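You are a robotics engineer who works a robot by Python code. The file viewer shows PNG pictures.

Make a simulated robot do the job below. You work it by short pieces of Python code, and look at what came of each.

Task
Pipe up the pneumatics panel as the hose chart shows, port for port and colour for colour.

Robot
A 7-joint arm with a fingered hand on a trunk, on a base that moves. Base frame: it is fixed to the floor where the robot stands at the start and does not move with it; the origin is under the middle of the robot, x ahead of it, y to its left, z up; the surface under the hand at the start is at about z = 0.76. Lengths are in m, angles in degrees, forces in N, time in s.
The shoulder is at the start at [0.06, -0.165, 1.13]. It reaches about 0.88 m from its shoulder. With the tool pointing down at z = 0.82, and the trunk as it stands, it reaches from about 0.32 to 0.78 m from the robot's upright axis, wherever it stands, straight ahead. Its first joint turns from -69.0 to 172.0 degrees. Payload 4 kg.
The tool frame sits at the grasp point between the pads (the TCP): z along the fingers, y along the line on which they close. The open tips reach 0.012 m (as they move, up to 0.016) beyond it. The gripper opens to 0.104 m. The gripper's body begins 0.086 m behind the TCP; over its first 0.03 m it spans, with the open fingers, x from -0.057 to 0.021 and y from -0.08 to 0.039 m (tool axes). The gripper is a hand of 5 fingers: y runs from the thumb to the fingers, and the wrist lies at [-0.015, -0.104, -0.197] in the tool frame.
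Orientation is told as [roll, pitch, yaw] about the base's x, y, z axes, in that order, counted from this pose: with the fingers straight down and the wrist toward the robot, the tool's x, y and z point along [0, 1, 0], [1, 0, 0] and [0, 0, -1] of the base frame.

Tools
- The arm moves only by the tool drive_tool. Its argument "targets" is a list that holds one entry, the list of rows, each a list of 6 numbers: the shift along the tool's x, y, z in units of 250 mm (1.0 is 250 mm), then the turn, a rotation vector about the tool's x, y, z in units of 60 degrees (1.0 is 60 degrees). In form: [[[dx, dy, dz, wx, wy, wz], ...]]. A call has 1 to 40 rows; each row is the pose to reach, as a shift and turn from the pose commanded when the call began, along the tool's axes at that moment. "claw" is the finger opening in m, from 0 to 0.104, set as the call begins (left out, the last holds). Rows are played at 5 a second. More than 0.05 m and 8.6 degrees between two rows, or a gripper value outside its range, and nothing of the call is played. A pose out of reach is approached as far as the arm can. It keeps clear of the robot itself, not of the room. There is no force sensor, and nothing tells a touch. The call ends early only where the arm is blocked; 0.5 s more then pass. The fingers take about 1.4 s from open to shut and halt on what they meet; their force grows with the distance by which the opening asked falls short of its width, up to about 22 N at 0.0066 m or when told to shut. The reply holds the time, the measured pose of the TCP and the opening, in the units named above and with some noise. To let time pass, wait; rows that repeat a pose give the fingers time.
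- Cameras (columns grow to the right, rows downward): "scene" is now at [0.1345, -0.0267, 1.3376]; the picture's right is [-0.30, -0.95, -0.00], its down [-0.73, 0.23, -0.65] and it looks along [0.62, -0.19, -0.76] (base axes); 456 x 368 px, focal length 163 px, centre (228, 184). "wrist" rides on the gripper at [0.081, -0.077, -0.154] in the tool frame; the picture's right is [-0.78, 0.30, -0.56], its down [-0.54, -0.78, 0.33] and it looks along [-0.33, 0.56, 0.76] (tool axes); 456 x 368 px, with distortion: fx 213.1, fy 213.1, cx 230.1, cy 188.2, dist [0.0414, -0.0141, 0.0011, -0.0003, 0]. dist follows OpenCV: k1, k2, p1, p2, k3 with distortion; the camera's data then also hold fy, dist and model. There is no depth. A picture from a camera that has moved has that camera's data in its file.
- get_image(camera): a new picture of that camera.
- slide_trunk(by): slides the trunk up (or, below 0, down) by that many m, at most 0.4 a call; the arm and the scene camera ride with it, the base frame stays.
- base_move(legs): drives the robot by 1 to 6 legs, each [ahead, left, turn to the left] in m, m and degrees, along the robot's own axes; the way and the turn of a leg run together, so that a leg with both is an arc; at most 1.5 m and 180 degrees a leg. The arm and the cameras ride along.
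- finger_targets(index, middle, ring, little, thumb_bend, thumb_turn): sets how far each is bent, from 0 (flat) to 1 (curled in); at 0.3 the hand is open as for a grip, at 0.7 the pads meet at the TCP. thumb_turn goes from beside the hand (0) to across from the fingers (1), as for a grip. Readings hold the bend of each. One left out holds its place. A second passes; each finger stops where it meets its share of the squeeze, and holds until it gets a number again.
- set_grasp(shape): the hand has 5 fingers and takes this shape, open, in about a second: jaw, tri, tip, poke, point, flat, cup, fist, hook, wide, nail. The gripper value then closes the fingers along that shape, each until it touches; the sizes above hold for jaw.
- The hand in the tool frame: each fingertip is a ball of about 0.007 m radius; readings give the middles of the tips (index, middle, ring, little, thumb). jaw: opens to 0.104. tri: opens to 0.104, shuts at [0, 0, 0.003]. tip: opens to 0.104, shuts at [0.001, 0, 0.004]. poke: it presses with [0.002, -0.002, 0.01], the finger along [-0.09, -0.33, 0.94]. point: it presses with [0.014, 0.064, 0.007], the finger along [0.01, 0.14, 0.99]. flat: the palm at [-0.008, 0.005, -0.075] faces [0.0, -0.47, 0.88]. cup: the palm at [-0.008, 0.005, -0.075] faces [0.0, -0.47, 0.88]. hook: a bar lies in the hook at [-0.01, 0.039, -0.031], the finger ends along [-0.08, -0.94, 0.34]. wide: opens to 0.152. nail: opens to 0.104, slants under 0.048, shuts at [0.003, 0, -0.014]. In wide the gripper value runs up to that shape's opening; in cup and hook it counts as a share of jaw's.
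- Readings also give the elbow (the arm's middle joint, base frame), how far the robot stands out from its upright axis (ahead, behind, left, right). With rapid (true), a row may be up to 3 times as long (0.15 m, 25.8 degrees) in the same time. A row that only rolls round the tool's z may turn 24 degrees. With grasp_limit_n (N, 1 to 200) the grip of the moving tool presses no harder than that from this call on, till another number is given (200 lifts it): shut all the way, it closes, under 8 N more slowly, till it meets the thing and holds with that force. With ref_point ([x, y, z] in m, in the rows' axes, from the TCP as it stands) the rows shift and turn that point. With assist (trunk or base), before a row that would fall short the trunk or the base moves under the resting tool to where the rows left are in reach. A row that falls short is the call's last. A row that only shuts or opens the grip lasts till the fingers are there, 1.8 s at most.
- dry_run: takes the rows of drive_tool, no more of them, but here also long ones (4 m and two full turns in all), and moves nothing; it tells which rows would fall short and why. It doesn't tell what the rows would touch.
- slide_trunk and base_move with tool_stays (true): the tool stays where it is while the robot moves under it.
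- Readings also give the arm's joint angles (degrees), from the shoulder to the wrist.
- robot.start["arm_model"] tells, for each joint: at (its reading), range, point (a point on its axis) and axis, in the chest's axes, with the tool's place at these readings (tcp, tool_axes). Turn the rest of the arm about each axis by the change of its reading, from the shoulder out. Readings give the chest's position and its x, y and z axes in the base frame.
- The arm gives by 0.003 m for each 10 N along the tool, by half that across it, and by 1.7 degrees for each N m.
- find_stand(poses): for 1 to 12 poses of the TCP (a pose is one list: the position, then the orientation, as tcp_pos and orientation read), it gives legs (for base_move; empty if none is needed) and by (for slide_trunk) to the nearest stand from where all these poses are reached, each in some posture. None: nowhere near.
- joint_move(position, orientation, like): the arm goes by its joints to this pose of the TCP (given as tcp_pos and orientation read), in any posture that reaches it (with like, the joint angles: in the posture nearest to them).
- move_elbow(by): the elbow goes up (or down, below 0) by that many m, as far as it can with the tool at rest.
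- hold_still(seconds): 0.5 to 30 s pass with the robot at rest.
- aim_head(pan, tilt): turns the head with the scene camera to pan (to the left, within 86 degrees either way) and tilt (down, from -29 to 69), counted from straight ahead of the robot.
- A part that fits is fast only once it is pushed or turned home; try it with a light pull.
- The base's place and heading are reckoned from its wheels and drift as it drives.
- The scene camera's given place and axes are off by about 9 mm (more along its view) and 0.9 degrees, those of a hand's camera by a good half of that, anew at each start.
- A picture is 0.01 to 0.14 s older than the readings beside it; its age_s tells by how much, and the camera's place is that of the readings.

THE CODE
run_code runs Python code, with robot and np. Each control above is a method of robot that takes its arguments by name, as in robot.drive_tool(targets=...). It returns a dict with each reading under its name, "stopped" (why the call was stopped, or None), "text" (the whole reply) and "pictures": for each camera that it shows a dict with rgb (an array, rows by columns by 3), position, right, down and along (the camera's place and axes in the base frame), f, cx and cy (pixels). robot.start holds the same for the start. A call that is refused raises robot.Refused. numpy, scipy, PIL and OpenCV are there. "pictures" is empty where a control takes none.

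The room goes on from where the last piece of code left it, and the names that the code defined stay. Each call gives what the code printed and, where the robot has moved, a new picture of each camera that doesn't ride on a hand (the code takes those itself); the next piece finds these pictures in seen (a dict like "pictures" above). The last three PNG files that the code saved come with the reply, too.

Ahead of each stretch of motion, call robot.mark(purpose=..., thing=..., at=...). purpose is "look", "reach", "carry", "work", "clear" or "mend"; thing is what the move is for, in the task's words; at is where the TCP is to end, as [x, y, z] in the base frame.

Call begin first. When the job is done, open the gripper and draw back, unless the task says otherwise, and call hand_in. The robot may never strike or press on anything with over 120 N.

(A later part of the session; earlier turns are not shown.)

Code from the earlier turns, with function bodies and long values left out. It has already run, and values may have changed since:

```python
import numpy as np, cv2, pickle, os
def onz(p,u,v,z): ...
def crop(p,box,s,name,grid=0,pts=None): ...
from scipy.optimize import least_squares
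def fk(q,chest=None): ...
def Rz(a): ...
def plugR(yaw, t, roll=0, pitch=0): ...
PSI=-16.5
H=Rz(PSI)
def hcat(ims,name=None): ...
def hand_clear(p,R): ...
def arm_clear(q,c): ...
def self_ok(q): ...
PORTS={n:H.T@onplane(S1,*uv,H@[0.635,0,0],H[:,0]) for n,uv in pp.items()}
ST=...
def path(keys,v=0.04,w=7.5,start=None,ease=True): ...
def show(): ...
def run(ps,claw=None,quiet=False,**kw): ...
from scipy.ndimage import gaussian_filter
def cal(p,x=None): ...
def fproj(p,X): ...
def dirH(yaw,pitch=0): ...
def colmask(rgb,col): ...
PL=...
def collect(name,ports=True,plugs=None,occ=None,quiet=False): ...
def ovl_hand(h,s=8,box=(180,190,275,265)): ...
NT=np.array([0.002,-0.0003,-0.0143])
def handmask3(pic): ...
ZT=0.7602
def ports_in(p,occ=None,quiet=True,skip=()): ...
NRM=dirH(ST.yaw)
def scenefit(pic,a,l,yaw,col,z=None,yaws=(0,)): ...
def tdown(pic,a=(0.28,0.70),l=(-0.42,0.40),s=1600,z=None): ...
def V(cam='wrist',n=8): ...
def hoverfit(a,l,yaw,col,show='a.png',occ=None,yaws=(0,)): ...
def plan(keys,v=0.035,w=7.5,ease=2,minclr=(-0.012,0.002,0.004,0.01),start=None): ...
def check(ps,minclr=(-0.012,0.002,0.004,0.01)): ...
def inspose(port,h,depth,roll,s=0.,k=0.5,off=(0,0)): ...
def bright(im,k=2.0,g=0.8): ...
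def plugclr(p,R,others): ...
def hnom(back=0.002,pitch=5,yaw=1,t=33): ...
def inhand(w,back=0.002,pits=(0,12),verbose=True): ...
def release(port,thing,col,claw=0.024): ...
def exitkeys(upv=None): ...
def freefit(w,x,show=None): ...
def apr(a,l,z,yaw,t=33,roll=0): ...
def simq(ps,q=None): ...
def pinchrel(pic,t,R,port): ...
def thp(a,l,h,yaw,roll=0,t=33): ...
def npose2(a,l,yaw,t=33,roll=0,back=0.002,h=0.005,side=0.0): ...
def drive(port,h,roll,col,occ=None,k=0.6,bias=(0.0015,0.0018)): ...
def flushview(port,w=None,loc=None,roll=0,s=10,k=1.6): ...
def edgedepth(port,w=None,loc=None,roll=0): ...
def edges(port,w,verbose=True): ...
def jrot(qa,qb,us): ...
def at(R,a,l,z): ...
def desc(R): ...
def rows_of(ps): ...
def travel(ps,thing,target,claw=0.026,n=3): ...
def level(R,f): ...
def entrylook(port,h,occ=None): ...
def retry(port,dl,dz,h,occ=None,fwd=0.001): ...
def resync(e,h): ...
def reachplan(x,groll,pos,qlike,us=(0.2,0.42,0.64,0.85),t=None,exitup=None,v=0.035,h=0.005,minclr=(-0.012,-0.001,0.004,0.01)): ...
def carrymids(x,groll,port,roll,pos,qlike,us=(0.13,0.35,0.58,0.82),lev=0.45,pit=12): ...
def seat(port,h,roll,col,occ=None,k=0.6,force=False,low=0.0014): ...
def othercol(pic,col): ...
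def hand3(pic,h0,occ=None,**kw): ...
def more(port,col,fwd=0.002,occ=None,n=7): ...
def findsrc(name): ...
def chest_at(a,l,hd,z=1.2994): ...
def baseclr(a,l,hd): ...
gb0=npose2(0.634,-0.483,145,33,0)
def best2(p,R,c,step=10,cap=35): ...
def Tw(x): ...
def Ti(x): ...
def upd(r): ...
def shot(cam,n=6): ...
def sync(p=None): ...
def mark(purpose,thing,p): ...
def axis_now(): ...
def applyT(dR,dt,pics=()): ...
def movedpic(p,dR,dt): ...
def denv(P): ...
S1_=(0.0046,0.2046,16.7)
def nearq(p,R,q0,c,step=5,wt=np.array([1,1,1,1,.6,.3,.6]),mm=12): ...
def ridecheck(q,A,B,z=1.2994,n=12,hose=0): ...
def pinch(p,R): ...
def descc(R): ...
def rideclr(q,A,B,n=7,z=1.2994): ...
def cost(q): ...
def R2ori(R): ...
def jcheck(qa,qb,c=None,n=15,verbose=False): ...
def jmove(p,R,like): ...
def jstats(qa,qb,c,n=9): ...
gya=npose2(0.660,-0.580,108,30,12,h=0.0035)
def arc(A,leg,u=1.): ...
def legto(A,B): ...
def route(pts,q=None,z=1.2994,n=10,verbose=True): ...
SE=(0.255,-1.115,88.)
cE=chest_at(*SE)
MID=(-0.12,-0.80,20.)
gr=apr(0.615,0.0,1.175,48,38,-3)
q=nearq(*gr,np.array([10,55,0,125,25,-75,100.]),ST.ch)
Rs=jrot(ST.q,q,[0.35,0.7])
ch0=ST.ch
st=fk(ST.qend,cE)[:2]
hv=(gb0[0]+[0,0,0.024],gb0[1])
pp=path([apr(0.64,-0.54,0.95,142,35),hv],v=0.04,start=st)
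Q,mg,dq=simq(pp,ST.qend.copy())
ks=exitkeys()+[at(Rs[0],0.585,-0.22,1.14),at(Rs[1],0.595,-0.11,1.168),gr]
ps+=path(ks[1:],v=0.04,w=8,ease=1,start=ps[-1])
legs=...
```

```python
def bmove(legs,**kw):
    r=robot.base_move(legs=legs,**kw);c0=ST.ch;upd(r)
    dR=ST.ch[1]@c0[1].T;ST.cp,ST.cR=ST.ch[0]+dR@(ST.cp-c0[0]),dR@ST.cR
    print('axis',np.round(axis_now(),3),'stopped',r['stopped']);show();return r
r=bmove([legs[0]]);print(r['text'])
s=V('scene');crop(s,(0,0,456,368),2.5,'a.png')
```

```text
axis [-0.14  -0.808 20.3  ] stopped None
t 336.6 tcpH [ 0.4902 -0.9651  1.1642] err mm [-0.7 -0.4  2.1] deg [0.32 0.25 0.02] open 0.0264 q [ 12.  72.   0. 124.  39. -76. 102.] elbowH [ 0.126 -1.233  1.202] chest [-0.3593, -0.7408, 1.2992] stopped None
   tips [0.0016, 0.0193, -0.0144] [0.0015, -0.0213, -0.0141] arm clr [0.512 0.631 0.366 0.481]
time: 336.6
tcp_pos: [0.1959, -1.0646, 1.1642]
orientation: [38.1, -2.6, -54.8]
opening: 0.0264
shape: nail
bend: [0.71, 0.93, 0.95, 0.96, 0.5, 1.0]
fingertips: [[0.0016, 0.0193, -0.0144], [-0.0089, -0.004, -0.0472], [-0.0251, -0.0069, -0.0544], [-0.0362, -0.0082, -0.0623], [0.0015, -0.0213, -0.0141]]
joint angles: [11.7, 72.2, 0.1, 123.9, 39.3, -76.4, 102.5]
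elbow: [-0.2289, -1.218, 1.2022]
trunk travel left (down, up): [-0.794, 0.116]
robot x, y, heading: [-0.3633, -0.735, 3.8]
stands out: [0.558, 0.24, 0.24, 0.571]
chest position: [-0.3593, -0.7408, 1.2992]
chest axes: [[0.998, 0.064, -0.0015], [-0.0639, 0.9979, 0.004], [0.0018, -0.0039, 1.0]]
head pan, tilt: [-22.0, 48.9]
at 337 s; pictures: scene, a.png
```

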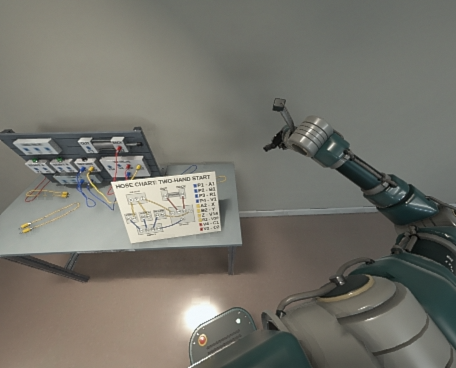

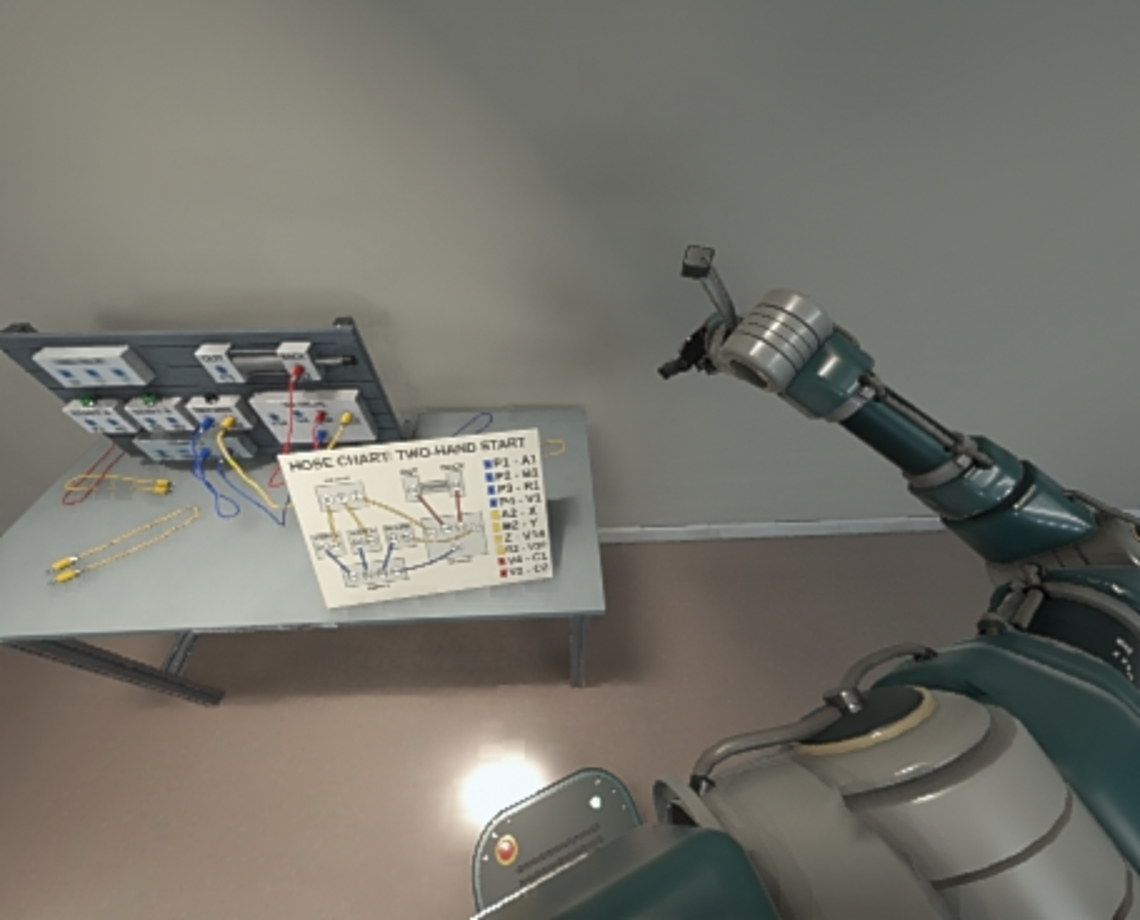

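```python
def modelpts():
    return np.array([H@X for X in PORTS.values()]+[H@x for x in([0.265,-0.82,ZT],[0.84,-0.82,ZT],[0.295,-0.755,0],[0.295,-0.795,0],[0.295,0.325,0],[0.295,0.365,0],[0.669,-0.405,1.108],[0.669,0.229,1.108],[0.306,-0.347,0.762])])
p=cal(s);uv=fproj(p,modelpts())
hcat([bright(crop(s,(0,120,160,220),5,None,pts=uv),1.3),bright(crop(s,(190,150,260,290),4,None,pts=uv,grid=10),1.3)],'a.png')
print((H.T@onz(p,241.6,244.0,ZT)).round(3),(H.T@onz(p,233.8,162.7,ZT)).round(3),(H.T@onz(p,228,274,0)).round(3),(H.T@onz(p,233.5,274,0)).round(3))
```

```text
[ 0.28  -0.878  0.76 ] [ 0.843 -0.872  0.76 ] [ 0.317 -0.818  0.   ] [ 0.316 -0.864  0.   ]
at 337 s; pictures: a.png
```

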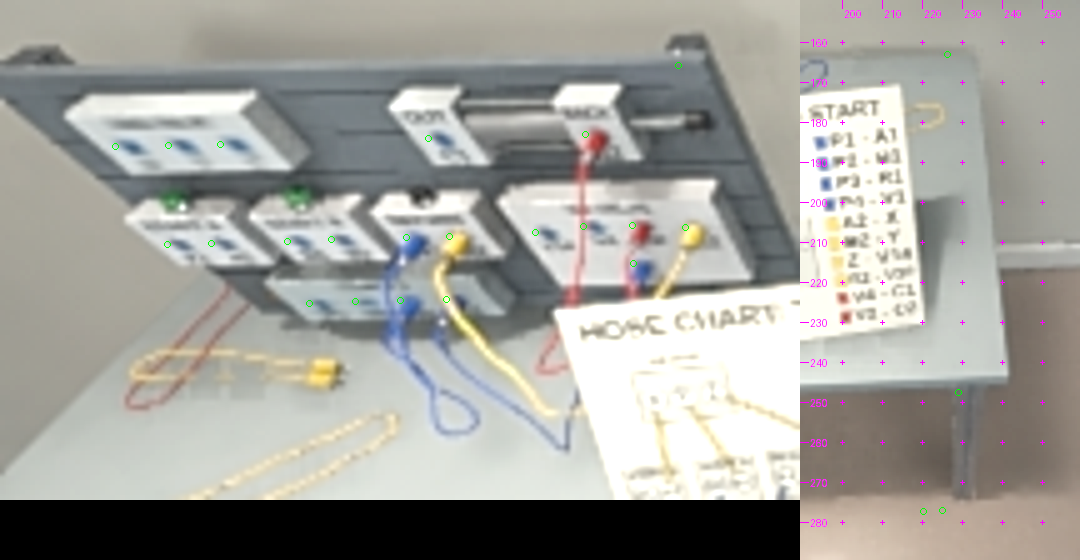

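```python
def dT(x,c):
    dR=Rz(x[2]);return dR,c-dR@c+H@[x[0],x[1],0]
def relocate(pics,sd=(0.02,0.02,1.0),plugs=(),apply=True,occs=None,coarse=True):
    """shift and turn of the base from the free ports (and unmoved plugs) in the pictures"""
    c=ST.ch[0]*[1,1,0];free=[n for n in PORTS if n not in ST.seated]
    PX=np.array([H@PORTS[n] for n in free]);x=np.zeros(3)
    if coarse:
        p=cal(pics[0]);rgb=p['rgb'].astype(float);C=gaussian_filter(np.clip(rgb[...,2]-rgb[...,0]*0.97,0,60),1.0 if p['cam']=='scene' else 3)
        from scipy.ndimage import map_coordinates
        best=(-1,x)
        for da in np.linspace(-1.5,1.5,9)*sd[0]:
            for dl in np.linspace(-1.5,1.5,17)*sd[1]:
                for dh in np.linspace(-1,1,3)*sd[2]:
                    uv=fproj(movedpic(p,*dT([da,dl,dh],c)),PX);v=map_coordinates(C,uv.T[::-1],order=1).sum()*(1-0.01*((da/sd[0])**2+(dl/sd[1])**2+(dh/sd[2])**2))
                    if v>best[0]:best=(v,np.array([da,dl,dh]))
        x=best[1]
    for rep in range(2):
        obs=[]
        for i,p0 in enumerate(pics):
            pm=movedpic(p0,*dT(x,c));p=cal(pm);oc=(handmask3(p0) if p0['cam']=='wrist' else None)
            if occs and occs[i] is not None:oc=occs[i] if oc is None else oc|occs[i]
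            if p0['cam']=='wrist':o=ports_in(p,oc)
            else:
                ST.views['_t']=pm;o={k:v for k,v in collect('_t',plugs=[],occ=oc,quiet=True).items() if k in free}
            if plugs:
                ST.views['_t']=pm;o.update(collect('_t',ports=False,plugs=plugs,occ=oc,quiet=True))
            for k,v in o.items():obs.append((cal(p0),k,H@(PORTS[k] if k in PORTS else [*PL[k][:2],ST.zp]),v))
        def f(x):
            dR,dt=dT(x,c);return np.r_[np.concatenate([(fproj(movedpic(p,dR,dt),X)[0]-v)/(0.3 if p['cam']=='scene' else 0.7) for p,k,X,v in obs]),x/sd]
        s_=least_squares(f,x,x_scale=[1e-3,1e-3,0.1],loss='soft_l1');x=s_.x
    cov=np.linalg.inv(s_.jac.T@s_.jac);dR,dt=dT(x,c)
    print('drift',x.round(4),'sd',np.sqrt(np.diag(cov)).round(4),{p['cam'][0]+k:round(float(np.linalg.norm(fproj(movedpic(p,dR,dt),X)[0]-v)),1) for p,k,X,v in obs})
    if apply:applyT(dR,dt,pics);print('axis',np.round(axis_now(),3))
    return x
x=relocate([s],sd=(0.015,0.015,0.7))
p=cal(s);print((H.T@onz(p,241.6,244.0,ZT)).round(3),(H.T@onz(p,233.8,162.7,ZT)).round(3),(H.T@onz(p,228,274,0)).round(3),(H.T@onz(p,233.5,274,0)).round(3),(H.T@onz(p,86,282,0)).round(3))
uv=fproj(p,modelpts())
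hcat([bright(crop(s,(0,120,160,290),4,None,pts=uv),1.3),bright(crop(s,(190,120,260,290),4,None,pts=uv,grid=10),1.3)],'a.png')
```

```text
drift [0.0061 0.0135 0.2305] sd [0.0036 0.0034 0.2434] {'sX': 0.1, 'sY': 0.2, 'sZ': 0.2, 'sC1': 0.2, 'sA1': 0.1, 'sA2': 0.2, 'sB1': 0.0, 'sB2': 0.1, 'sV14': 0.2, 'sV4': 0.5, 'sP1': 0.5, 'sP2': 3.8}
axis [-0.134 -0.794 20.53 ]
[ 0.286 -0.863  0.76 ] [ 0.849 -0.854  0.76 ] [ 0.323 -0.803  0.   ] [ 0.322 -0.849  0.   ] [0.294 0.344 0.   ]
at 337 s; pictures: a.png
```

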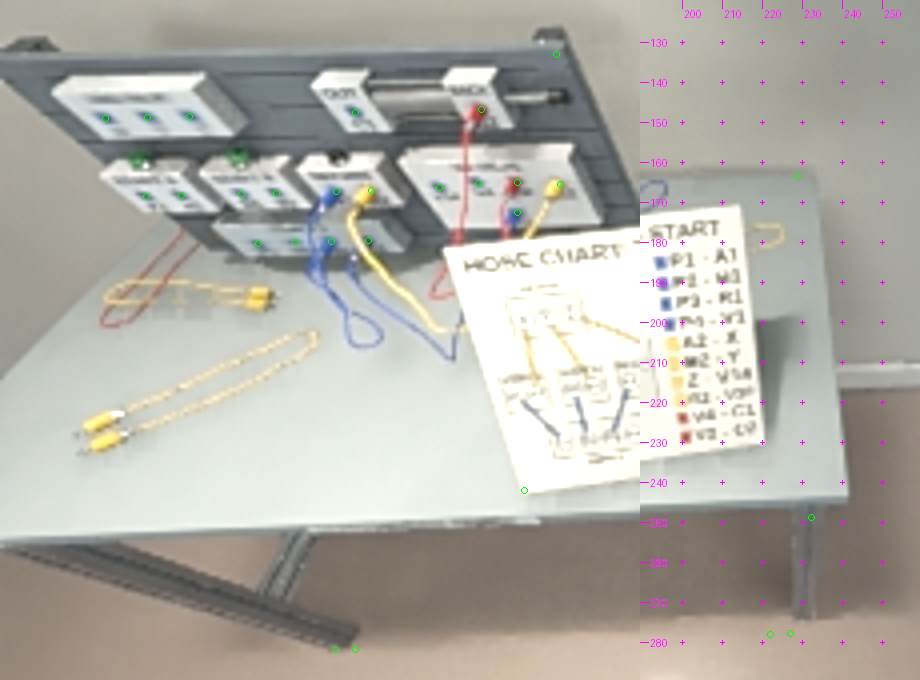

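```python
def baseclr(a,l,hd):
    c,s=np.cos(np.radians(hd)),np.sin(np.radians(hd));best=9
    for pa,pl in[(x,y) for x in(0.318,0.36,0.45,0.55,0.65,0.75) for y in(-0.847,-0.80)]+[(x,y) for x in(0.295,0.335,0.45,0.55,0.65,0.75) for y in(0.325,0.368)]:
        u=c*(pa-a)+s*(pl-l);v=-s*(pa-a)+c*(pl-l);d=np.array([abs(u)-0.24,abs(v)-0.24])
        best=min(best,np.linalg.norm(np.maximum(d,0))+min(d.max(),0))
    return best
SE=(0.26,-1.14,88.)
legs,X=route([axis_now(),SE],ST.q)
for z in(1.3,1.25,1.21):
    c=chest_at(*SE,z);print(z,[(round(x[1]),x[2].round()) for x in[best2(*g,c) for g in(gb0,gya)]])
```

```text
legs [[-0.0537, -0.5527, 67.47]] base clr [0.16 0.14 0.12 0.11 0.09 0.08 0.07 0.06 0.06 0.05] min a -0.13
hand [0.409 0.204 0.183 0.135] arm [0.433 0.367 0.248 0.038]
[[0.49, -0.96], [0.56, -0.91], [0.61, -0.84], [0.64, -0.76], [0.65, -0.67]] z 1.178
1.3 [(20, array([ 32.,  24., -11.,  35.,  60., -25.,   6.])), (51, array([ 11.,  28.,  -8.,  71.,   9., -48.,  90.]))]
1.25 [(37, array([ 27.,  28., -12.,  52.,  48., -32.,  24.])), (54, array([ 10.,  31.,  -7.,  80.,  11., -57.,  90.]))]
1.21 [(45, array([ 26.,  31., -11.,  60.,  44., -38.,  32.])), (52, array([ 10.,  32.,  -5.,  87.,  13., -63.,  89.]))]
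at 337 s; pictures: none, as the robot has not moved
```

```python
SE=(0.25,-1.14,88.);legs,X=route([axis_now(),SE],ST.q,verbose=False)
r=bmove(legs)
s=V('scene');w=V();p=cal(s)
pl=np.array([H@[*PL[k][:2],ST.zp] for k in('b3a','b3b','y4a','y4b')])
crop(s,(0,0,456,368),2.5,'a.png',pts=fproj(p,np.vstack([pl,modelpts()])));crop(w,(0,0,456,368),2,'b.png',pts=fproj(cal(w),pl))
```

```text
legs [[-0.0599, -0.5441, 67.47]] base clr [0.16 0.14 0.13 0.11 0.09 0.08 0.07 0.06 0.06 0.06] min a -0.13
hand [0.409 0.204 0.179 0.145] arm [0.433 0.367 0.245 0.048]
axis [ 0.262 -1.144 87.43 ] stopped None
t 341.0 tcpH [ 0.6489 -0.6242  1.1645] err mm [ 1.5 -1.2  2.9] deg [-0.02  0.25  0.1 ] open 0.0264 q [ 12.  72.   0. 124.  39. -76. 102.] elbowH [ 0.744 -1.078  1.204] chest [-0.0805, -1.1821, 1.2983] stopped None
   tips [0.0016, 0.0193, -0.0144] [0.0015, -0.0213, -0.0141] arm clr [0.436 0.371 0.248 0.041]
at 341 s; pictures: scene, a.png, b.png
```

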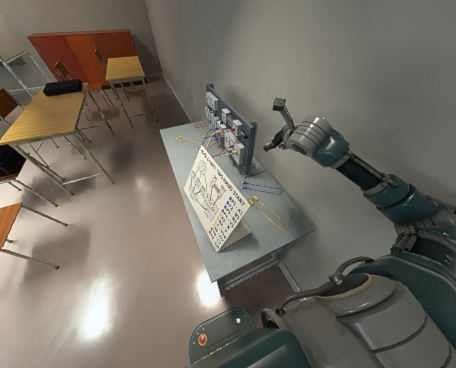

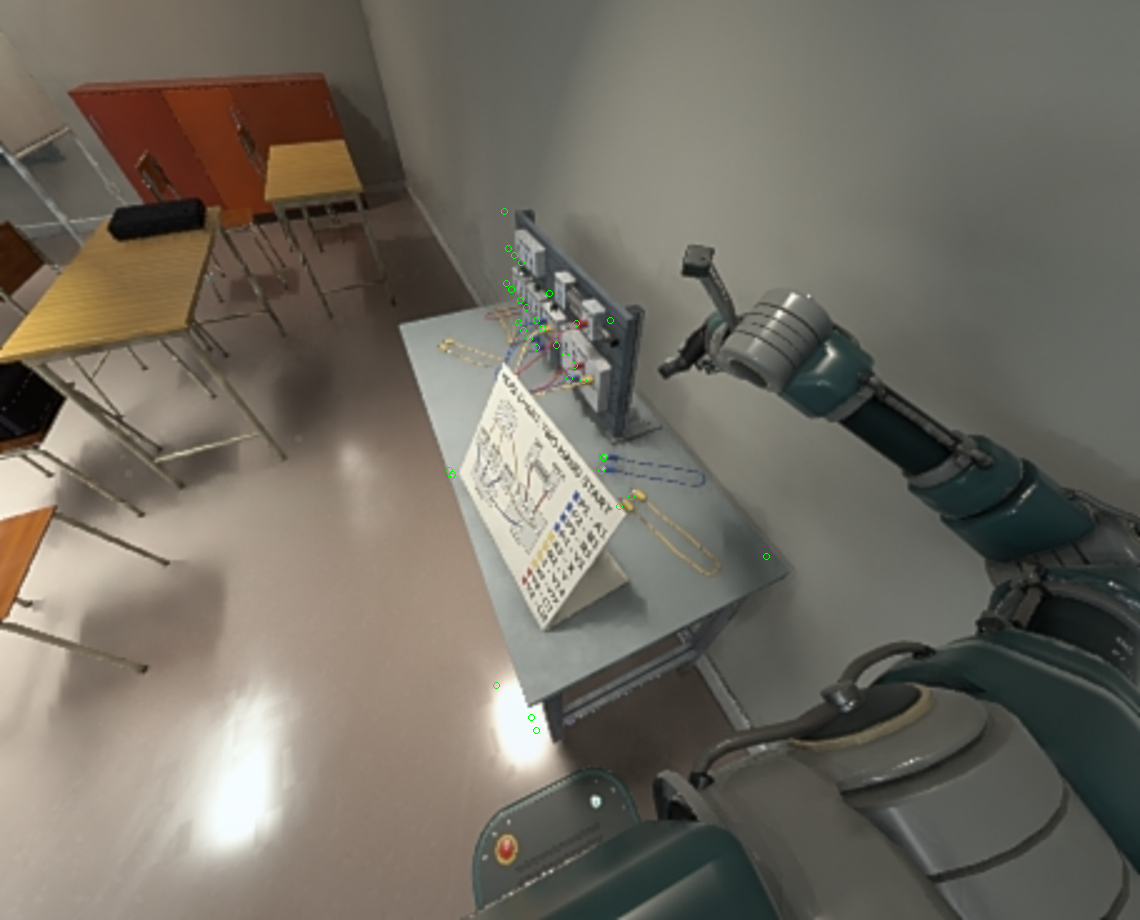

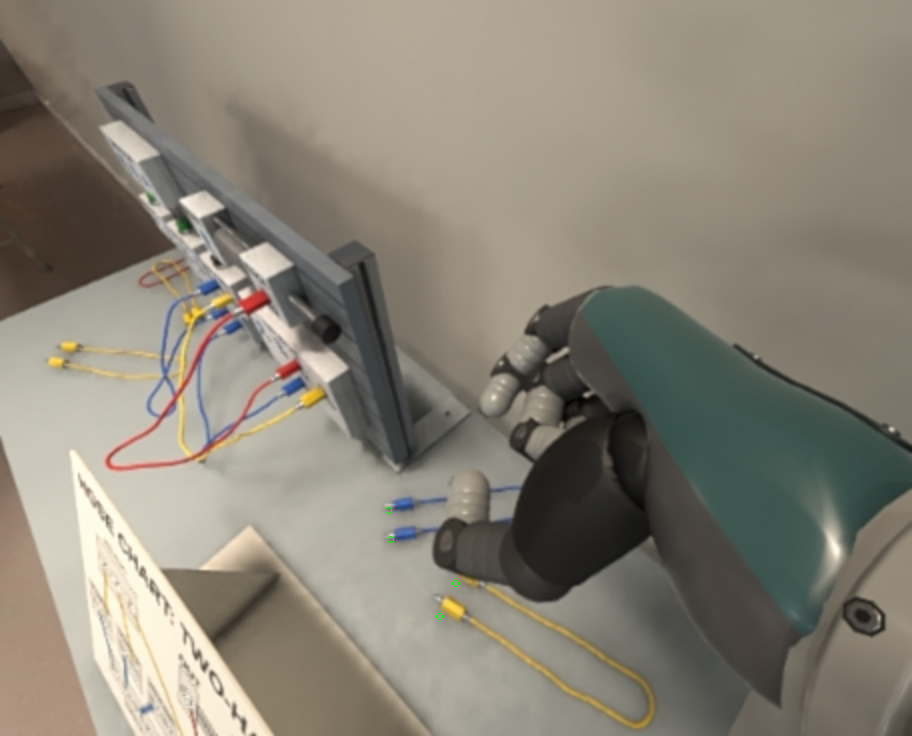

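```python
print(findsrc('snap'));print(findsrc('colmask'));print(findsrc('onz'));print(findsrc('handmask3'))
def blob(p,uv,col,r=5):
    m=colmask(p['rgb'],col);uv=np.array(uv,float);Y,X=np.mgrid[:m.shape[0],:m.shape[1]]
    for k in range(6):
        wt=np.clip(m,0,None)**2*np.exp(-((X-uv[0])**2+(Y-uv[1])**2)/(2*(r*0.6)**2));uv=np.array([(wt*X).sum(),(wt*Y).sum()])/wt.sum()
    return uv
def reloc_obs(obs,sd=(0.02,0.02,1.0),pics=(),apply=True):
    c=ST.ch[0]*[1,1,0]
    def f(x):
        dR,dt=dT(x,c);return np.r_[np.concatenate([(fproj(movedpic(p,dR,dt),X)[0]-v)/sg for p,k,X,v,sg in obs]),x/sd]
    s_=least_squares(f,np.zeros(3),x_scale=[1e-3,1e-3,0.1],loss='soft_l1');x=s_.x;cov=np.linalg.inv(s_.jac.T@s_.jac);dR,dt=dT(x,c)
    print('drift',x.round(4),'sd',np.sqrt(np.diag(cov)).round(4),{p['cam'][0]+k:(fproj(movedpic(p,dR,dt),X)[0]-v).round(1).tolist() for p,k,X,v,sg in obs})
    if apply:applyT(dR,dt,pics);print('axis',np.round(axis_now(),3))
pw=cal(w);ps_=cal(s);seatX=lambda n:H@PORTS[n]-NRM*0.0129;tabX=lambda k:H@[*PL[k][:2],ST.zp]
obs=[(pw,'C2',seatX('C2'),blob(w,(128,150),'r',6),1),(pw,'V2',seatX('V2'),blob(w,(144,185),'r',5),1),(pw,'V12',seatX('V12'),blob(w,(157,198),'y',5),1),(pw,'R2',seatX('R2'),blob(w,(111,150),'y',4),1),
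     (pw,'b3a',tabX('b3a'),blob(w,(201,252),'b',5),1.5),(pw,'b3b',tabX('b3b'),blob(w,(203,267),'b',5),1.5),(pw,'y4b',tabX('y4b'),blob(w,(227,304),'y',5),1.5),
     (pw,'y2a',H@[0.406,0.203,ST.zp],blob(w,(35,173),'y',4),1.5),(pw,'y2b',H@[0.379,0.177,ST.zp],blob(w,(28,181),'y',4),1.5),
     (ps_,'b3a',tabX('b3a'),blob(s,(244.5,183),'b',2),0.7),(ps_,'b3b',tabX('b3b'),blob(s,(244,188),'b',2),0.7),(ps_,'y4a',tabX('y4a'),blob(s,(255.5,198),'y',2),0.7)]
reloc_obs(obs,pics=[s,w])
```

```text
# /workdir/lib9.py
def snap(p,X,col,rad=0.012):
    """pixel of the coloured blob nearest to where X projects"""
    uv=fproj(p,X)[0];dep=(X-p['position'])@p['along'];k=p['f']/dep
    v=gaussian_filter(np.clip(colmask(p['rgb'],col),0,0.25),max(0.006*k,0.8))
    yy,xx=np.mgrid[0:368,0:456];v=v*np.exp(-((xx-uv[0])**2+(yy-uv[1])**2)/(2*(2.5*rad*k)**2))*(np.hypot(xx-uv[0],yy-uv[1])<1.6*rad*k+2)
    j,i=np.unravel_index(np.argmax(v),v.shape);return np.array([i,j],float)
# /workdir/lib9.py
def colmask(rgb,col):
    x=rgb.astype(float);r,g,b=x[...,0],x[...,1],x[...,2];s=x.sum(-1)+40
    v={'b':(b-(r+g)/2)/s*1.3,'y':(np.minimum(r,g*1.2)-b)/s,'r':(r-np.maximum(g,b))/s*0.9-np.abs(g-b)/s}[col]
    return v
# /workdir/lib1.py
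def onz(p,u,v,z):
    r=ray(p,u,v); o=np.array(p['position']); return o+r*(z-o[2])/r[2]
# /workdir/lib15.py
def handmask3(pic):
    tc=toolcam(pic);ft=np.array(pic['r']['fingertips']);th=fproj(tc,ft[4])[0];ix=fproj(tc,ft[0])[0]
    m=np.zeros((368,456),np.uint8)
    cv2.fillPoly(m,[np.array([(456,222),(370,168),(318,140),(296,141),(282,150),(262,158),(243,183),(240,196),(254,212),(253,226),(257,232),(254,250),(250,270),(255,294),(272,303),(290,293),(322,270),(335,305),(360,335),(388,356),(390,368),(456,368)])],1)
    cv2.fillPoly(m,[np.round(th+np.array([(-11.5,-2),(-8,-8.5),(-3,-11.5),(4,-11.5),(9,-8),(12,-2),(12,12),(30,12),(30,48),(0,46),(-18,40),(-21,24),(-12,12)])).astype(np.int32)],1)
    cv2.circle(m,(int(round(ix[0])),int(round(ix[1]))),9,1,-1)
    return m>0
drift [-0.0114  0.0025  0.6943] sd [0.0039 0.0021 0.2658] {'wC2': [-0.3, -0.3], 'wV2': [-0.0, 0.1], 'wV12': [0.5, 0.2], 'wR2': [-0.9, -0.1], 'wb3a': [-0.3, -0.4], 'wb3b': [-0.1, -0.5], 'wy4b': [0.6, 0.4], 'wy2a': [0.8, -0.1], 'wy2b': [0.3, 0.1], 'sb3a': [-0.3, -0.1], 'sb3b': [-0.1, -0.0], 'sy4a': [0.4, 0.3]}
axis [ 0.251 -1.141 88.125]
at 341 s; pictures: none, as the robot has not moved
```

```python
ST.col='b'
xb=scenefit(w,0.634,-0.483,145,'b',yaws=(0,-8,8));xa=scenefit(w,0.657,-0.450,145,'b',yaws=(0,-8,8))
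tdown(w,(0.45,0.86),(-0.85,-0.35),1800).save('a.png')
dz=-0.08;ch0=ST.ch;cp0=ST.cp.copy();ST.ch=(ch0[0]+[0,0,dz],ch0[1]);st=(cp0+[0,0,dz],ST.cR)
g=npose2(*xb,33,0,side=0.003);hv=(g[0]+[0,0,0.024]+dirH(xb[2]+90)*0.004-dirH(xb[2])*0.001,g[1])
pp=path([apr(0.64,-0.54,0.93,140,35),hv],v=0.04,start=st,ease=2);Q,mg,dq=simq(pp);print(Q[::2].round(),mg,dq,np.min([arm_clear(q,ST.ch) for q in Q],0).round(3),np.min([hand_clear(*x) for x in pp],0).round(3));ST.ch=ch0
```

```text
scene fit [  0.6346  -0.4832 143.1381] rms 1.2
scene fit [  0.657   -0.4509 145.4898] rms 1.6
[[ 12.  71.  -2. 121.  39. -72.  99.]
 [ 15.  66. -10. 108.  43. -58.  84.]
 [ 20.  59. -18.  95.  46. -49.  69.]
 [ 24.  52. -24.  82.  47. -42.  60.]
 [ 27.  45. -28.  68.  48. -35.  51.]
 [ 28.  42. -29.  64.  48. -33.  49.]] 42.86416461989032 7.887795220102632 [0.113 0.164 0.078 0.056] [0.023 0.042 0.081 0.129]
at 341 s; pictures: a.png
```

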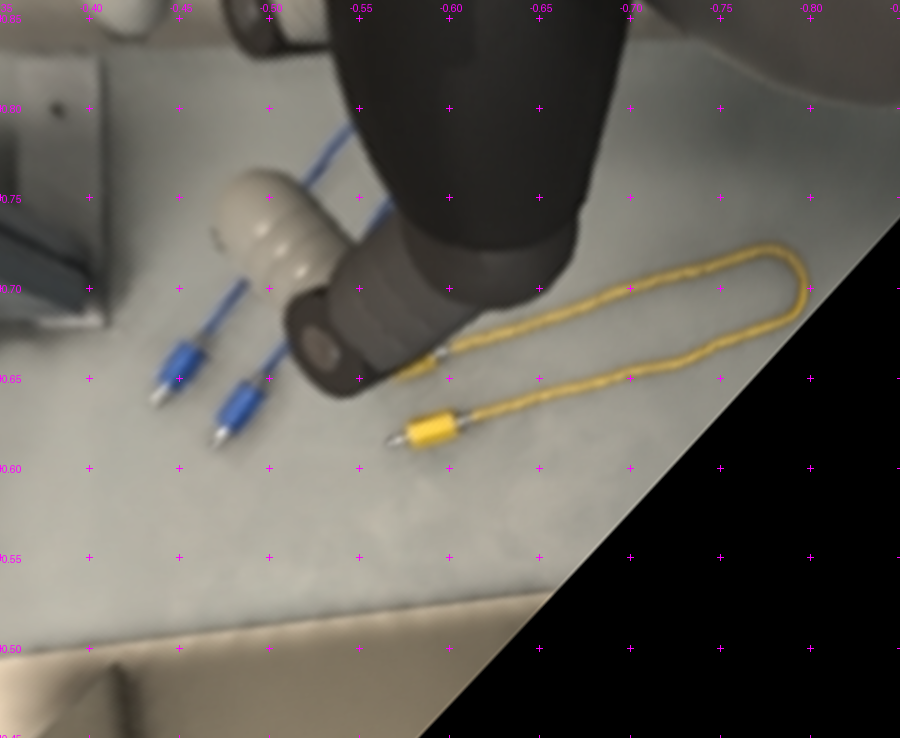

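```python
def trunk(by):
    c0=ST.ch;r=robot.slide_trunk(by=float(by));upd(r);ST.cp=ST.cp+(ST.ch[0]-c0[0]);show();return r
mark('reach','blue plug at the right end of the bench',g[0])
trunk(-0.08);sync()
ps=plan([apr(0.64,-0.54,0.93,140,35),hv],v=0.04)
if ST.ok:
    run(ps,claw=0.026);x=hoverfit(*xb,'b');w=ST.views['W%d'%ST.n];x2,dz=freefit(w,x)
```

```text
t 342.5 tcpH [ 0.6319 -0.617   1.0856] err mm [ 1.7 -1.2  4.3] deg [-0.02  0.25  0.1 ] open 0.0264 q [ 12.  72.   0. 124.  40. -76. 102.] elbowH [ 0.748 -1.08   1.122] chest [-0.08, -1.1821, 1.218] stopped None
   tips [0.0016, 0.0193, -0.0144] [0.0015, -0.0213, -0.0141] arm clr [0.363 0.327 0.17  0.053]
rows 12 hand [0.023 0.042 0.081 0.129] [11 11 11  5] arm [0.113 0.164 0.078 0.055] [11  8 11  0] margin 23.0 q [ 28.  42. -29.  65.  48. -33.  49.] elbow [ 0.65 -0.96  1.  ]
t 345.2 tcpH [ 0.6302 -0.4865  0.7769] err mm [2.2 0.2 0.8] deg [-0.08  0.06  0.09] open 0.0264 q [ 28.  43. -28.  65.  48. -33.  48.] elbowH [ 0.652 -0.982  1.   ] chest [-0.0808, -1.1808, 1.2189] stopped None
   tips [0.0016, 0.0193, -0.0144] [0.0015, -0.0213, -0.0141] arm clr [0.115 0.167 0.081 0.131]
hover fit [  0.6339  -0.4817 145.3969  -3.6381] rms 2.0
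free [ 0.6339 -0.482   0.7661] dz 0.2 yaw 144.9 pitch -1.4 roll -2 rms 2.6
at 345 s; pictures: scene, a.png
```

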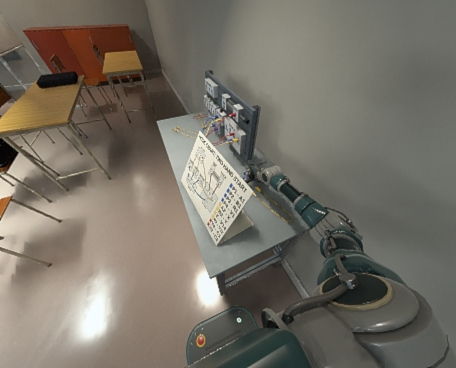

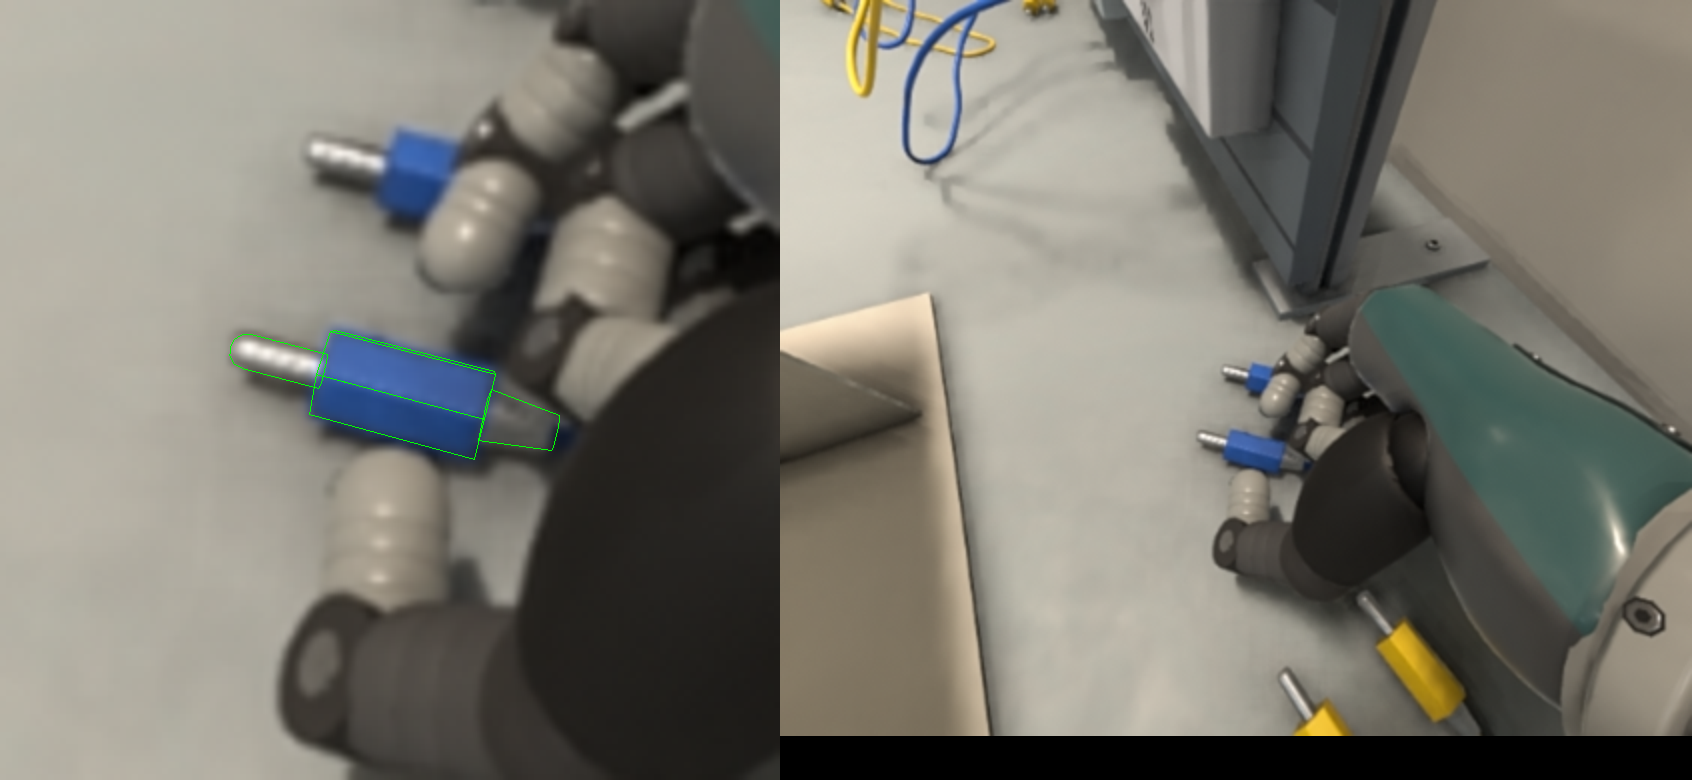

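```python
def app(a,l,z,yaw,pitch,roll=0,t=33):
    R=plugR(PSI+yaw,t,roll,pitch);return H@[a,l,z]-R@NT,R
x=(x+x2)/2;print(x,plugclr(*npose2(*x,33,0,side=0.003),[tuple(xa)]))
g=npose2(*x,t=33,roll=0,back=0.002,h=0.005,side=0.002)
down=path([(g[0]+[0,0,0.009],g[1]),g],v=0.009,ease=1);upp=[(g[0]+[0,0,z],g[1]) for z in(0.006,0.014)]
check(down+upp)
def simlift(keys,ch,q0,st,v=0.04):
    ch0=ST.ch;ST.ch=ch;pp=path(keys,v=v,start=st,ease=2);Q,mg,dq=simq(pp,q0.copy());print(Q[::3].round());print(Q[-1].round(),len(pp),'margin',round(mg),'dq',round(dq),'arm',np.min([arm_clear(q,ch) for q in Q],0).round(3),'hand',np.min([hand_clear(*x) for x in pp],0).round(3),self_ok(Q[-1]));ST.ch=ch0;return Q
chU=(ST.ch[0]+[0,0,0.08],ST.ch[1]);st=(upp[-1][0]+[0,0,0.08],g[1])
keysL=[app(0.64,-0.52,0.98,140,15),app(0.64,-0.53,1.12,130,35),app(0.64,-0.51,1.27,118,52),app(0.63,-0.51,1.43,108,60),app(0.58,-0.54,1.55,103,62),app(0.45,-0.63,1.575,105,62)]
Q=simlift(keysL,chU,ST.qend,st)
```

```text
[  0.6339  -0.4818 145.1713] [(6, np.float64(-2.6))]
rows 7 hand [-0.001  0.033  0.073  0.128] [4 4 4 2] arm [0.089 0.161 0.078 0.126] [4 2 4 5] margin 55.0 q [ 30.  41. -30.  60.  54. -31.  41.] elbow [ 0.64 -0.95  1.  ]
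[[  28.   44.  -28.   64.   55.  -31.   44.]
 [  16.   54.  -16.   85.   56.  -32.   61.]
 [   9.   53.   -1.   99.   47.  -33.   82.]
 [  16.   44.    7.  106.   33.  -42.   97.]
 [  31.   38.    7.  109.   19.  -54.  106.]
 [  50.   35.    1.  108.    9.  -68.  110.]
 [  69.   30.   -8.  108.    2.  -84.  111.]
 [  77.   24.  -16.  118.   -3. -103.  113.]
 [  80.   20.  -20.  123.   -6. -110.  113.]]
[  80.   20.  -20.  123.   -6. -110.  113.] 26 margin 5 dq 8 arm [0.197 0.146 0.113 0.101] hand [0.109 0.042 0.088 0.111] True
at 345 s; pictures: scene
```

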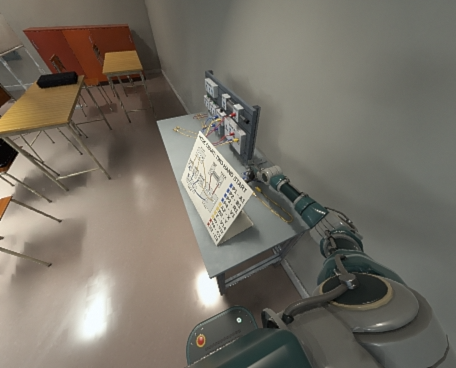

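```python
g=npose2(*x,t=33,roll=0,back=0.002,h=0.005,side=0.003)
down=path([(g[0]+[0,0,0.009],g[1]),g],v=0.009,ease=1);upp=[(g[0]+[0,0,z],g[1]) for z in(0.006,0.014)]
check(down+upp);st=(upp[-1][0]+[0,0,0.08],g[1])
keysL=[app(0.64,-0.52,0.98,140,15),app(0.64,-0.53,1.12,132,35),app(0.64,-0.51,1.27,122,55),app(0.63,-0.51,1.43,115,72),app(0.59,-0.53,1.555,112,82),app(0.47,-0.60,1.58,115,85)]
Q=simlift(keysL,chU,ST.qend,st)
ch0=ST.ch;route([axis_now(),(-0.125,-0.80,20.),S1_],Q[-1]);
```

```text
rows 7 hand [-0.001  0.033  0.072  0.128] [4 4 4 2] arm [0.089 0.162 0.077 0.127] [4 2 4 5] margin 55.0 q [ 30.  41. -30.  60.  54. -31.  41.] elbow [ 0.64 -0.95  1.  ]
[[ 28.  44. -28.  65.  54. -31.  44.]
 [ 16.  54. -17.  85.  56. -32.  61.]
 [  9.  55.  -2.  97.  52. -31.  78.]
 [ 15.  47.   6. 104.  40. -37.  93.]
 [ 27.  38.   9. 107.  27. -44. 103.]
 [ 42.  31.   8. 107.  16. -50. 109.]
 [ 57.  25.   4. 106.   5. -57. 114.]
 [ 62.  17.  -2. 117.  -4. -69. 118.]
 [ 63.  13.  -6. 123.  -9. -75. 119.]]
[ 63.  13.  -6. 123.  -9. -75. 119.] 26 margin 36 dq 8 arm [0.197 0.147 0.085 0.098] hand [0.109 0.042 0.088 0.11 ] True
legs [[0.0591, 0.5354, -68.12], [0.4393, 0.9128, -3.3]] base clr [0.06 0.06 0.06 0.07 0.08 0.09 0.11 0.12 0.14 0.16 0.16 0.13 0.14 0.21 0.31 0.33 0.24 0.17 0.12 0.07] min a -0.12
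hand [0.662 0.399 0.402 0.231] arm [0.343 0.168 0.087 0.283]
[[0.48, -0.6], [0.5, -0.65], [0.5, -0.7], [0.49, -0.75], [0.47, -0.79], [0.46, -0.81], [0.48, -0.59], [0.51, -0.38], [0.54, -0.16], [0.57, 0.05]] z 1.581
at 345 s; pictures: scene
```

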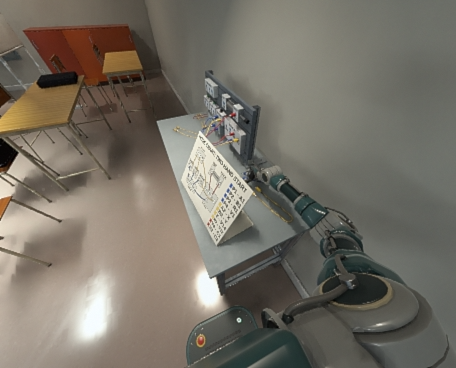

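```python
def grab(down,g,upp,thing,target):
    run(down,quiet=True)
    r=run([g]*4,claw=0.0,grasp_limit_n=5,quiet=True);print('closed to',r['opening'])
    if not 0.007<r['opening']<0.0205:print('NO GRIP');show();return False
    mark('carry',thing,target)
    r=run(upp[:1],quiet=True) if False else run(upp,quiet=True);print('lifted',r['opening'])
    if not 0.007<r['opening']<0.0175:print('NO GRIP');show();return False
    return True
tgt=inspose('P2',hnom(0.003,12,0),-0.008,4,0,0.6)[0]
ok=grab(down,g,upp,'blue hose to P2',tgt)
if ok:
    run([(g[0]+[0,0,0.026],g[1])],claw=0.0,grasp_limit_n=18,quiet=True)
    w=V();h=inhand(w);ST.h=h;hcat([ovl_hand(h,6,(160,170,280,275)),crop(w,(0,0,456,368),1.7,None)],'a.png');ST.moved|={'b3a','b3b'}
```

```text
closed to 0.0114
lifted 0.0104
in hand: c mm [ 1.3 -0.1 -0.5] yaw,pitch,roll [  1.5   5.5 -13.5] ray shift 0.5 rms 2.4 tip [30.2  1.4  2.9] px [207.1 210.4]
at 350 s; pictures: scene, a.png
```

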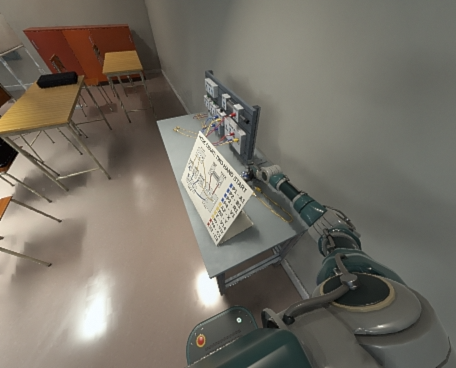

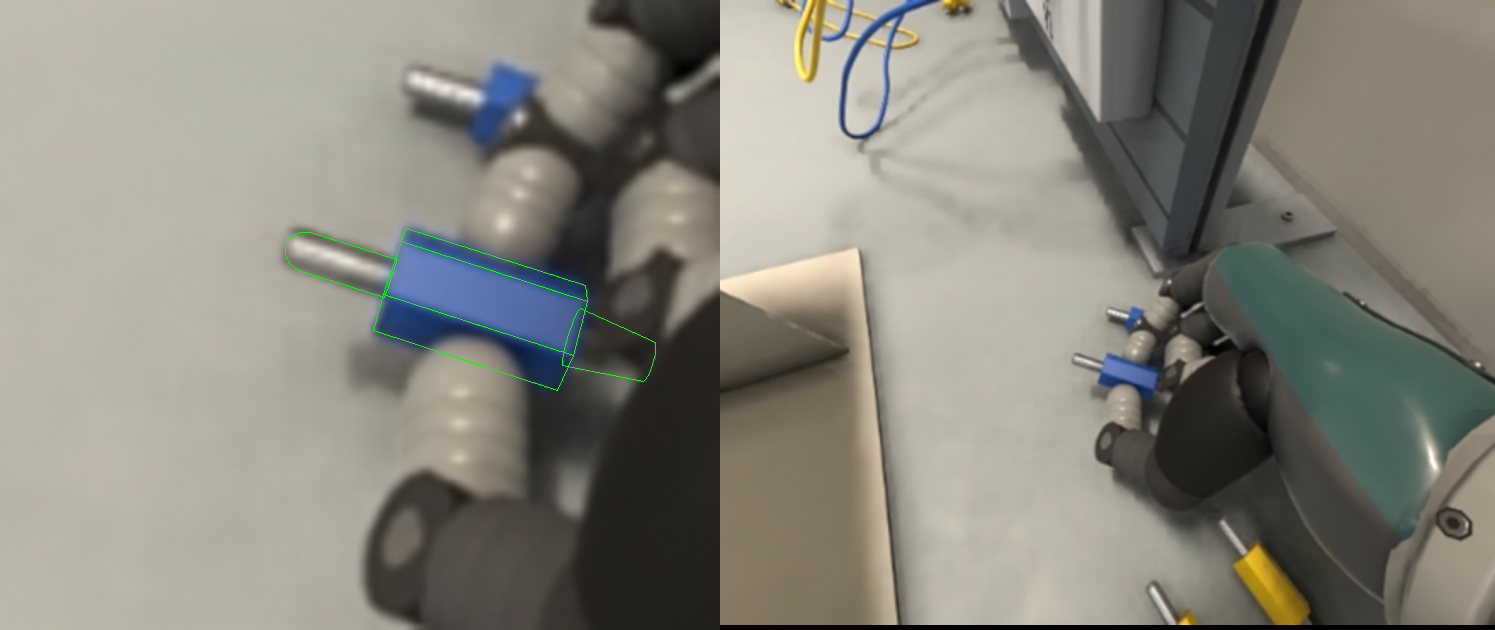

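```python
trunk(0.08)
ps=plan(keysL,v=0.04,w=7.9)
if ST.ok:
    run(ps);w=V();s=V('scene');h=hand3(w,h,upsd=0.001,up0=0.0005)
    hcat([ovl_hand(h,6,(160,170,280,275)),crop(w,(0,0,456,368),1.7,None)],'a.png');crop(s,(0,0,456,368),2.5,'b.png')
```

```text
t 351.5 tcpH [ 0.6285 -0.4819  0.8564] err mm [-0.2 -0.8 -3.2] deg [-0.11 -0.16 -0.15] open 0.0096 q [ 29.  42. -29.  63.  52. -32.  44.] elbowH [ 0.65  -0.977  1.081] chest [-0.0805, -1.1807, 1.3003] stopped None
   tips [0.0035, 0.0115, -0.0141] [0.0028, -0.0135, -0.0148] arm clr [0.195 0.14  0.107 0.128]
rows 25 hand [0.122 0.043 0.089 0.11 ] [0 0 0 3] arm [0.21  0.147 0.085 0.099] [ 0  0 23  5] margin 21.0 q [ 63.  13.  -6. 123.  -9. -75. 119.] elbow [ 0.5  -0.78  1.16]
t 357.7 tcpH [ 0.4602 -0.5895  1.5812] err mm [-4.4 -1.9 -3.7] deg [ 0.08 -0.18 -0.08] open 0.0093 q [ 62.  11.  -5. 124. -10. -75. 117.] elbowH [ 0.5   -0.802  1.162] chest [-0.0819, -1.1807, 1.2997] stopped None
   tips [0.0035, 0.0115, -0.0141] [0.0028, -0.0135, -0.0148] arm clr [0.338 0.324 0.081 0.303]
in hand: c mm [ 2.2  0.1 -0.1] yaw,pitch,roll [  2.1   7.9 -13. ] ray shift 1.5 rms 2.6 tip [31.1  1.8  4.6] px [205.7 209.5]
at 358 s; pictures: scene, a.png, b.png
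```

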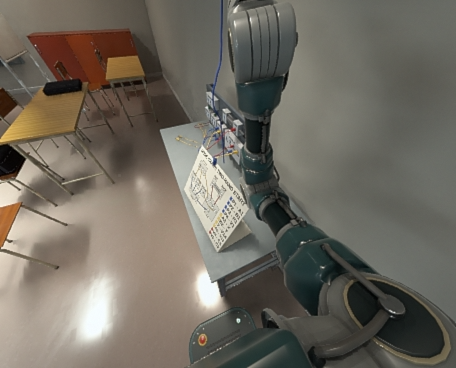

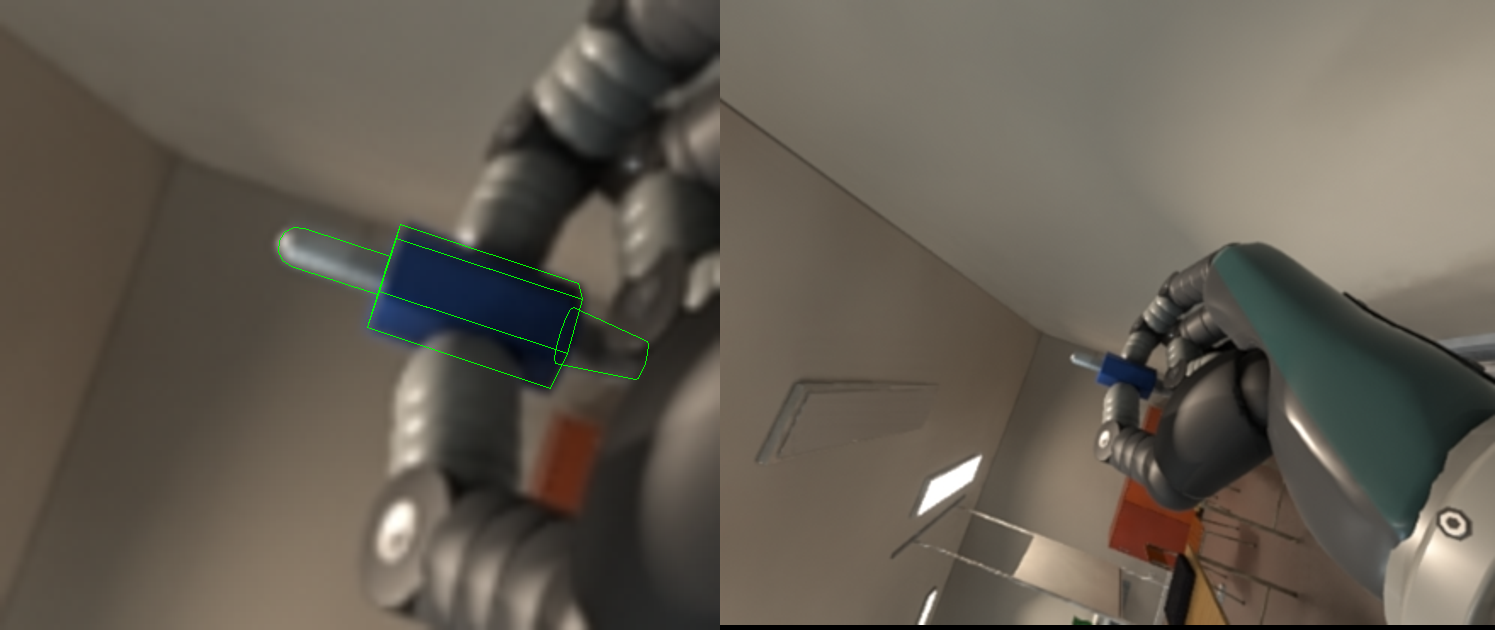

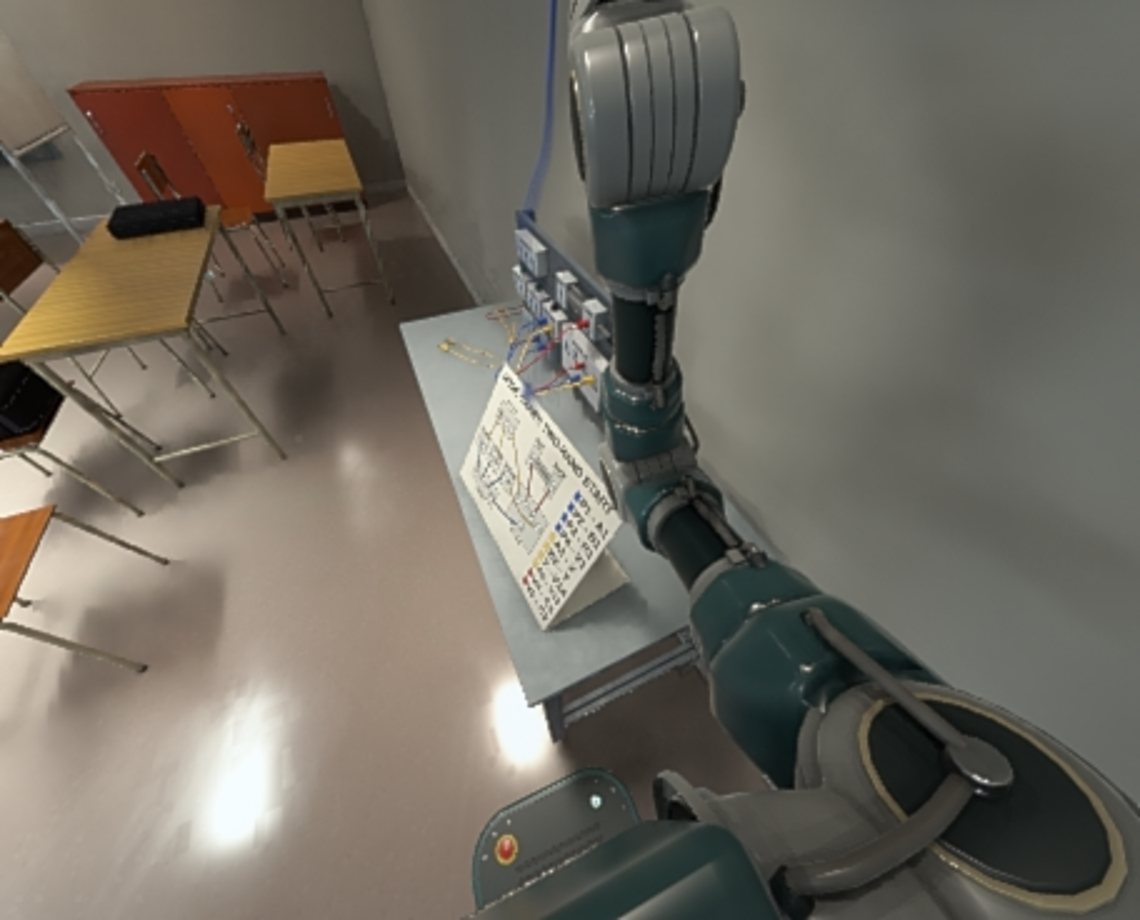

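```python
s=V('scene',1);p=cal(s);P=pinch(ST.p,ST.R);zs=np.array([1.3,1.2,1.15,1.1,1.05]);uv=fproj(p,np.array([H@[P[0],P[1],z] for z in zs]));print(P,uv.round())
crop(s,(170,60,290,200),6,'a.png',pts=uv)
legs,X=route([axis_now(),(-0.125,-0.80,20.),S1_],ST.q)
```

```text
[ 0.4656 -0.6019  1.5763] [[225. 114.]
 [225. 144.]
 [225. 156.]
 [225. 167.]
 [225. 176.]]
legs [[0.0591, 0.5354, -68.12], [0.4393, 0.9128, -3.3]] base clr [0.06 0.06 0.06 0.07 0.08 0.09 0.11 0.12 0.14 0.16 0.16 0.13 0.14 0.21 0.31 0.33 0.24 0.17 0.12 0.07] min a -0.12
hand [0.657 0.398 0.399 0.238] arm [0.338 0.169 0.081 0.294]
[[0.47, -0.61], [0.49, -0.65], [0.5, -0.7], [0.49, -0.75], [0.47, -0.79], [0.45, -0.81], [0.48, -0.59], [0.5, -0.38], [0.53, -0.16], [0.56, 0.05]] z 1.577
at 361 s; pictures: a.png
```

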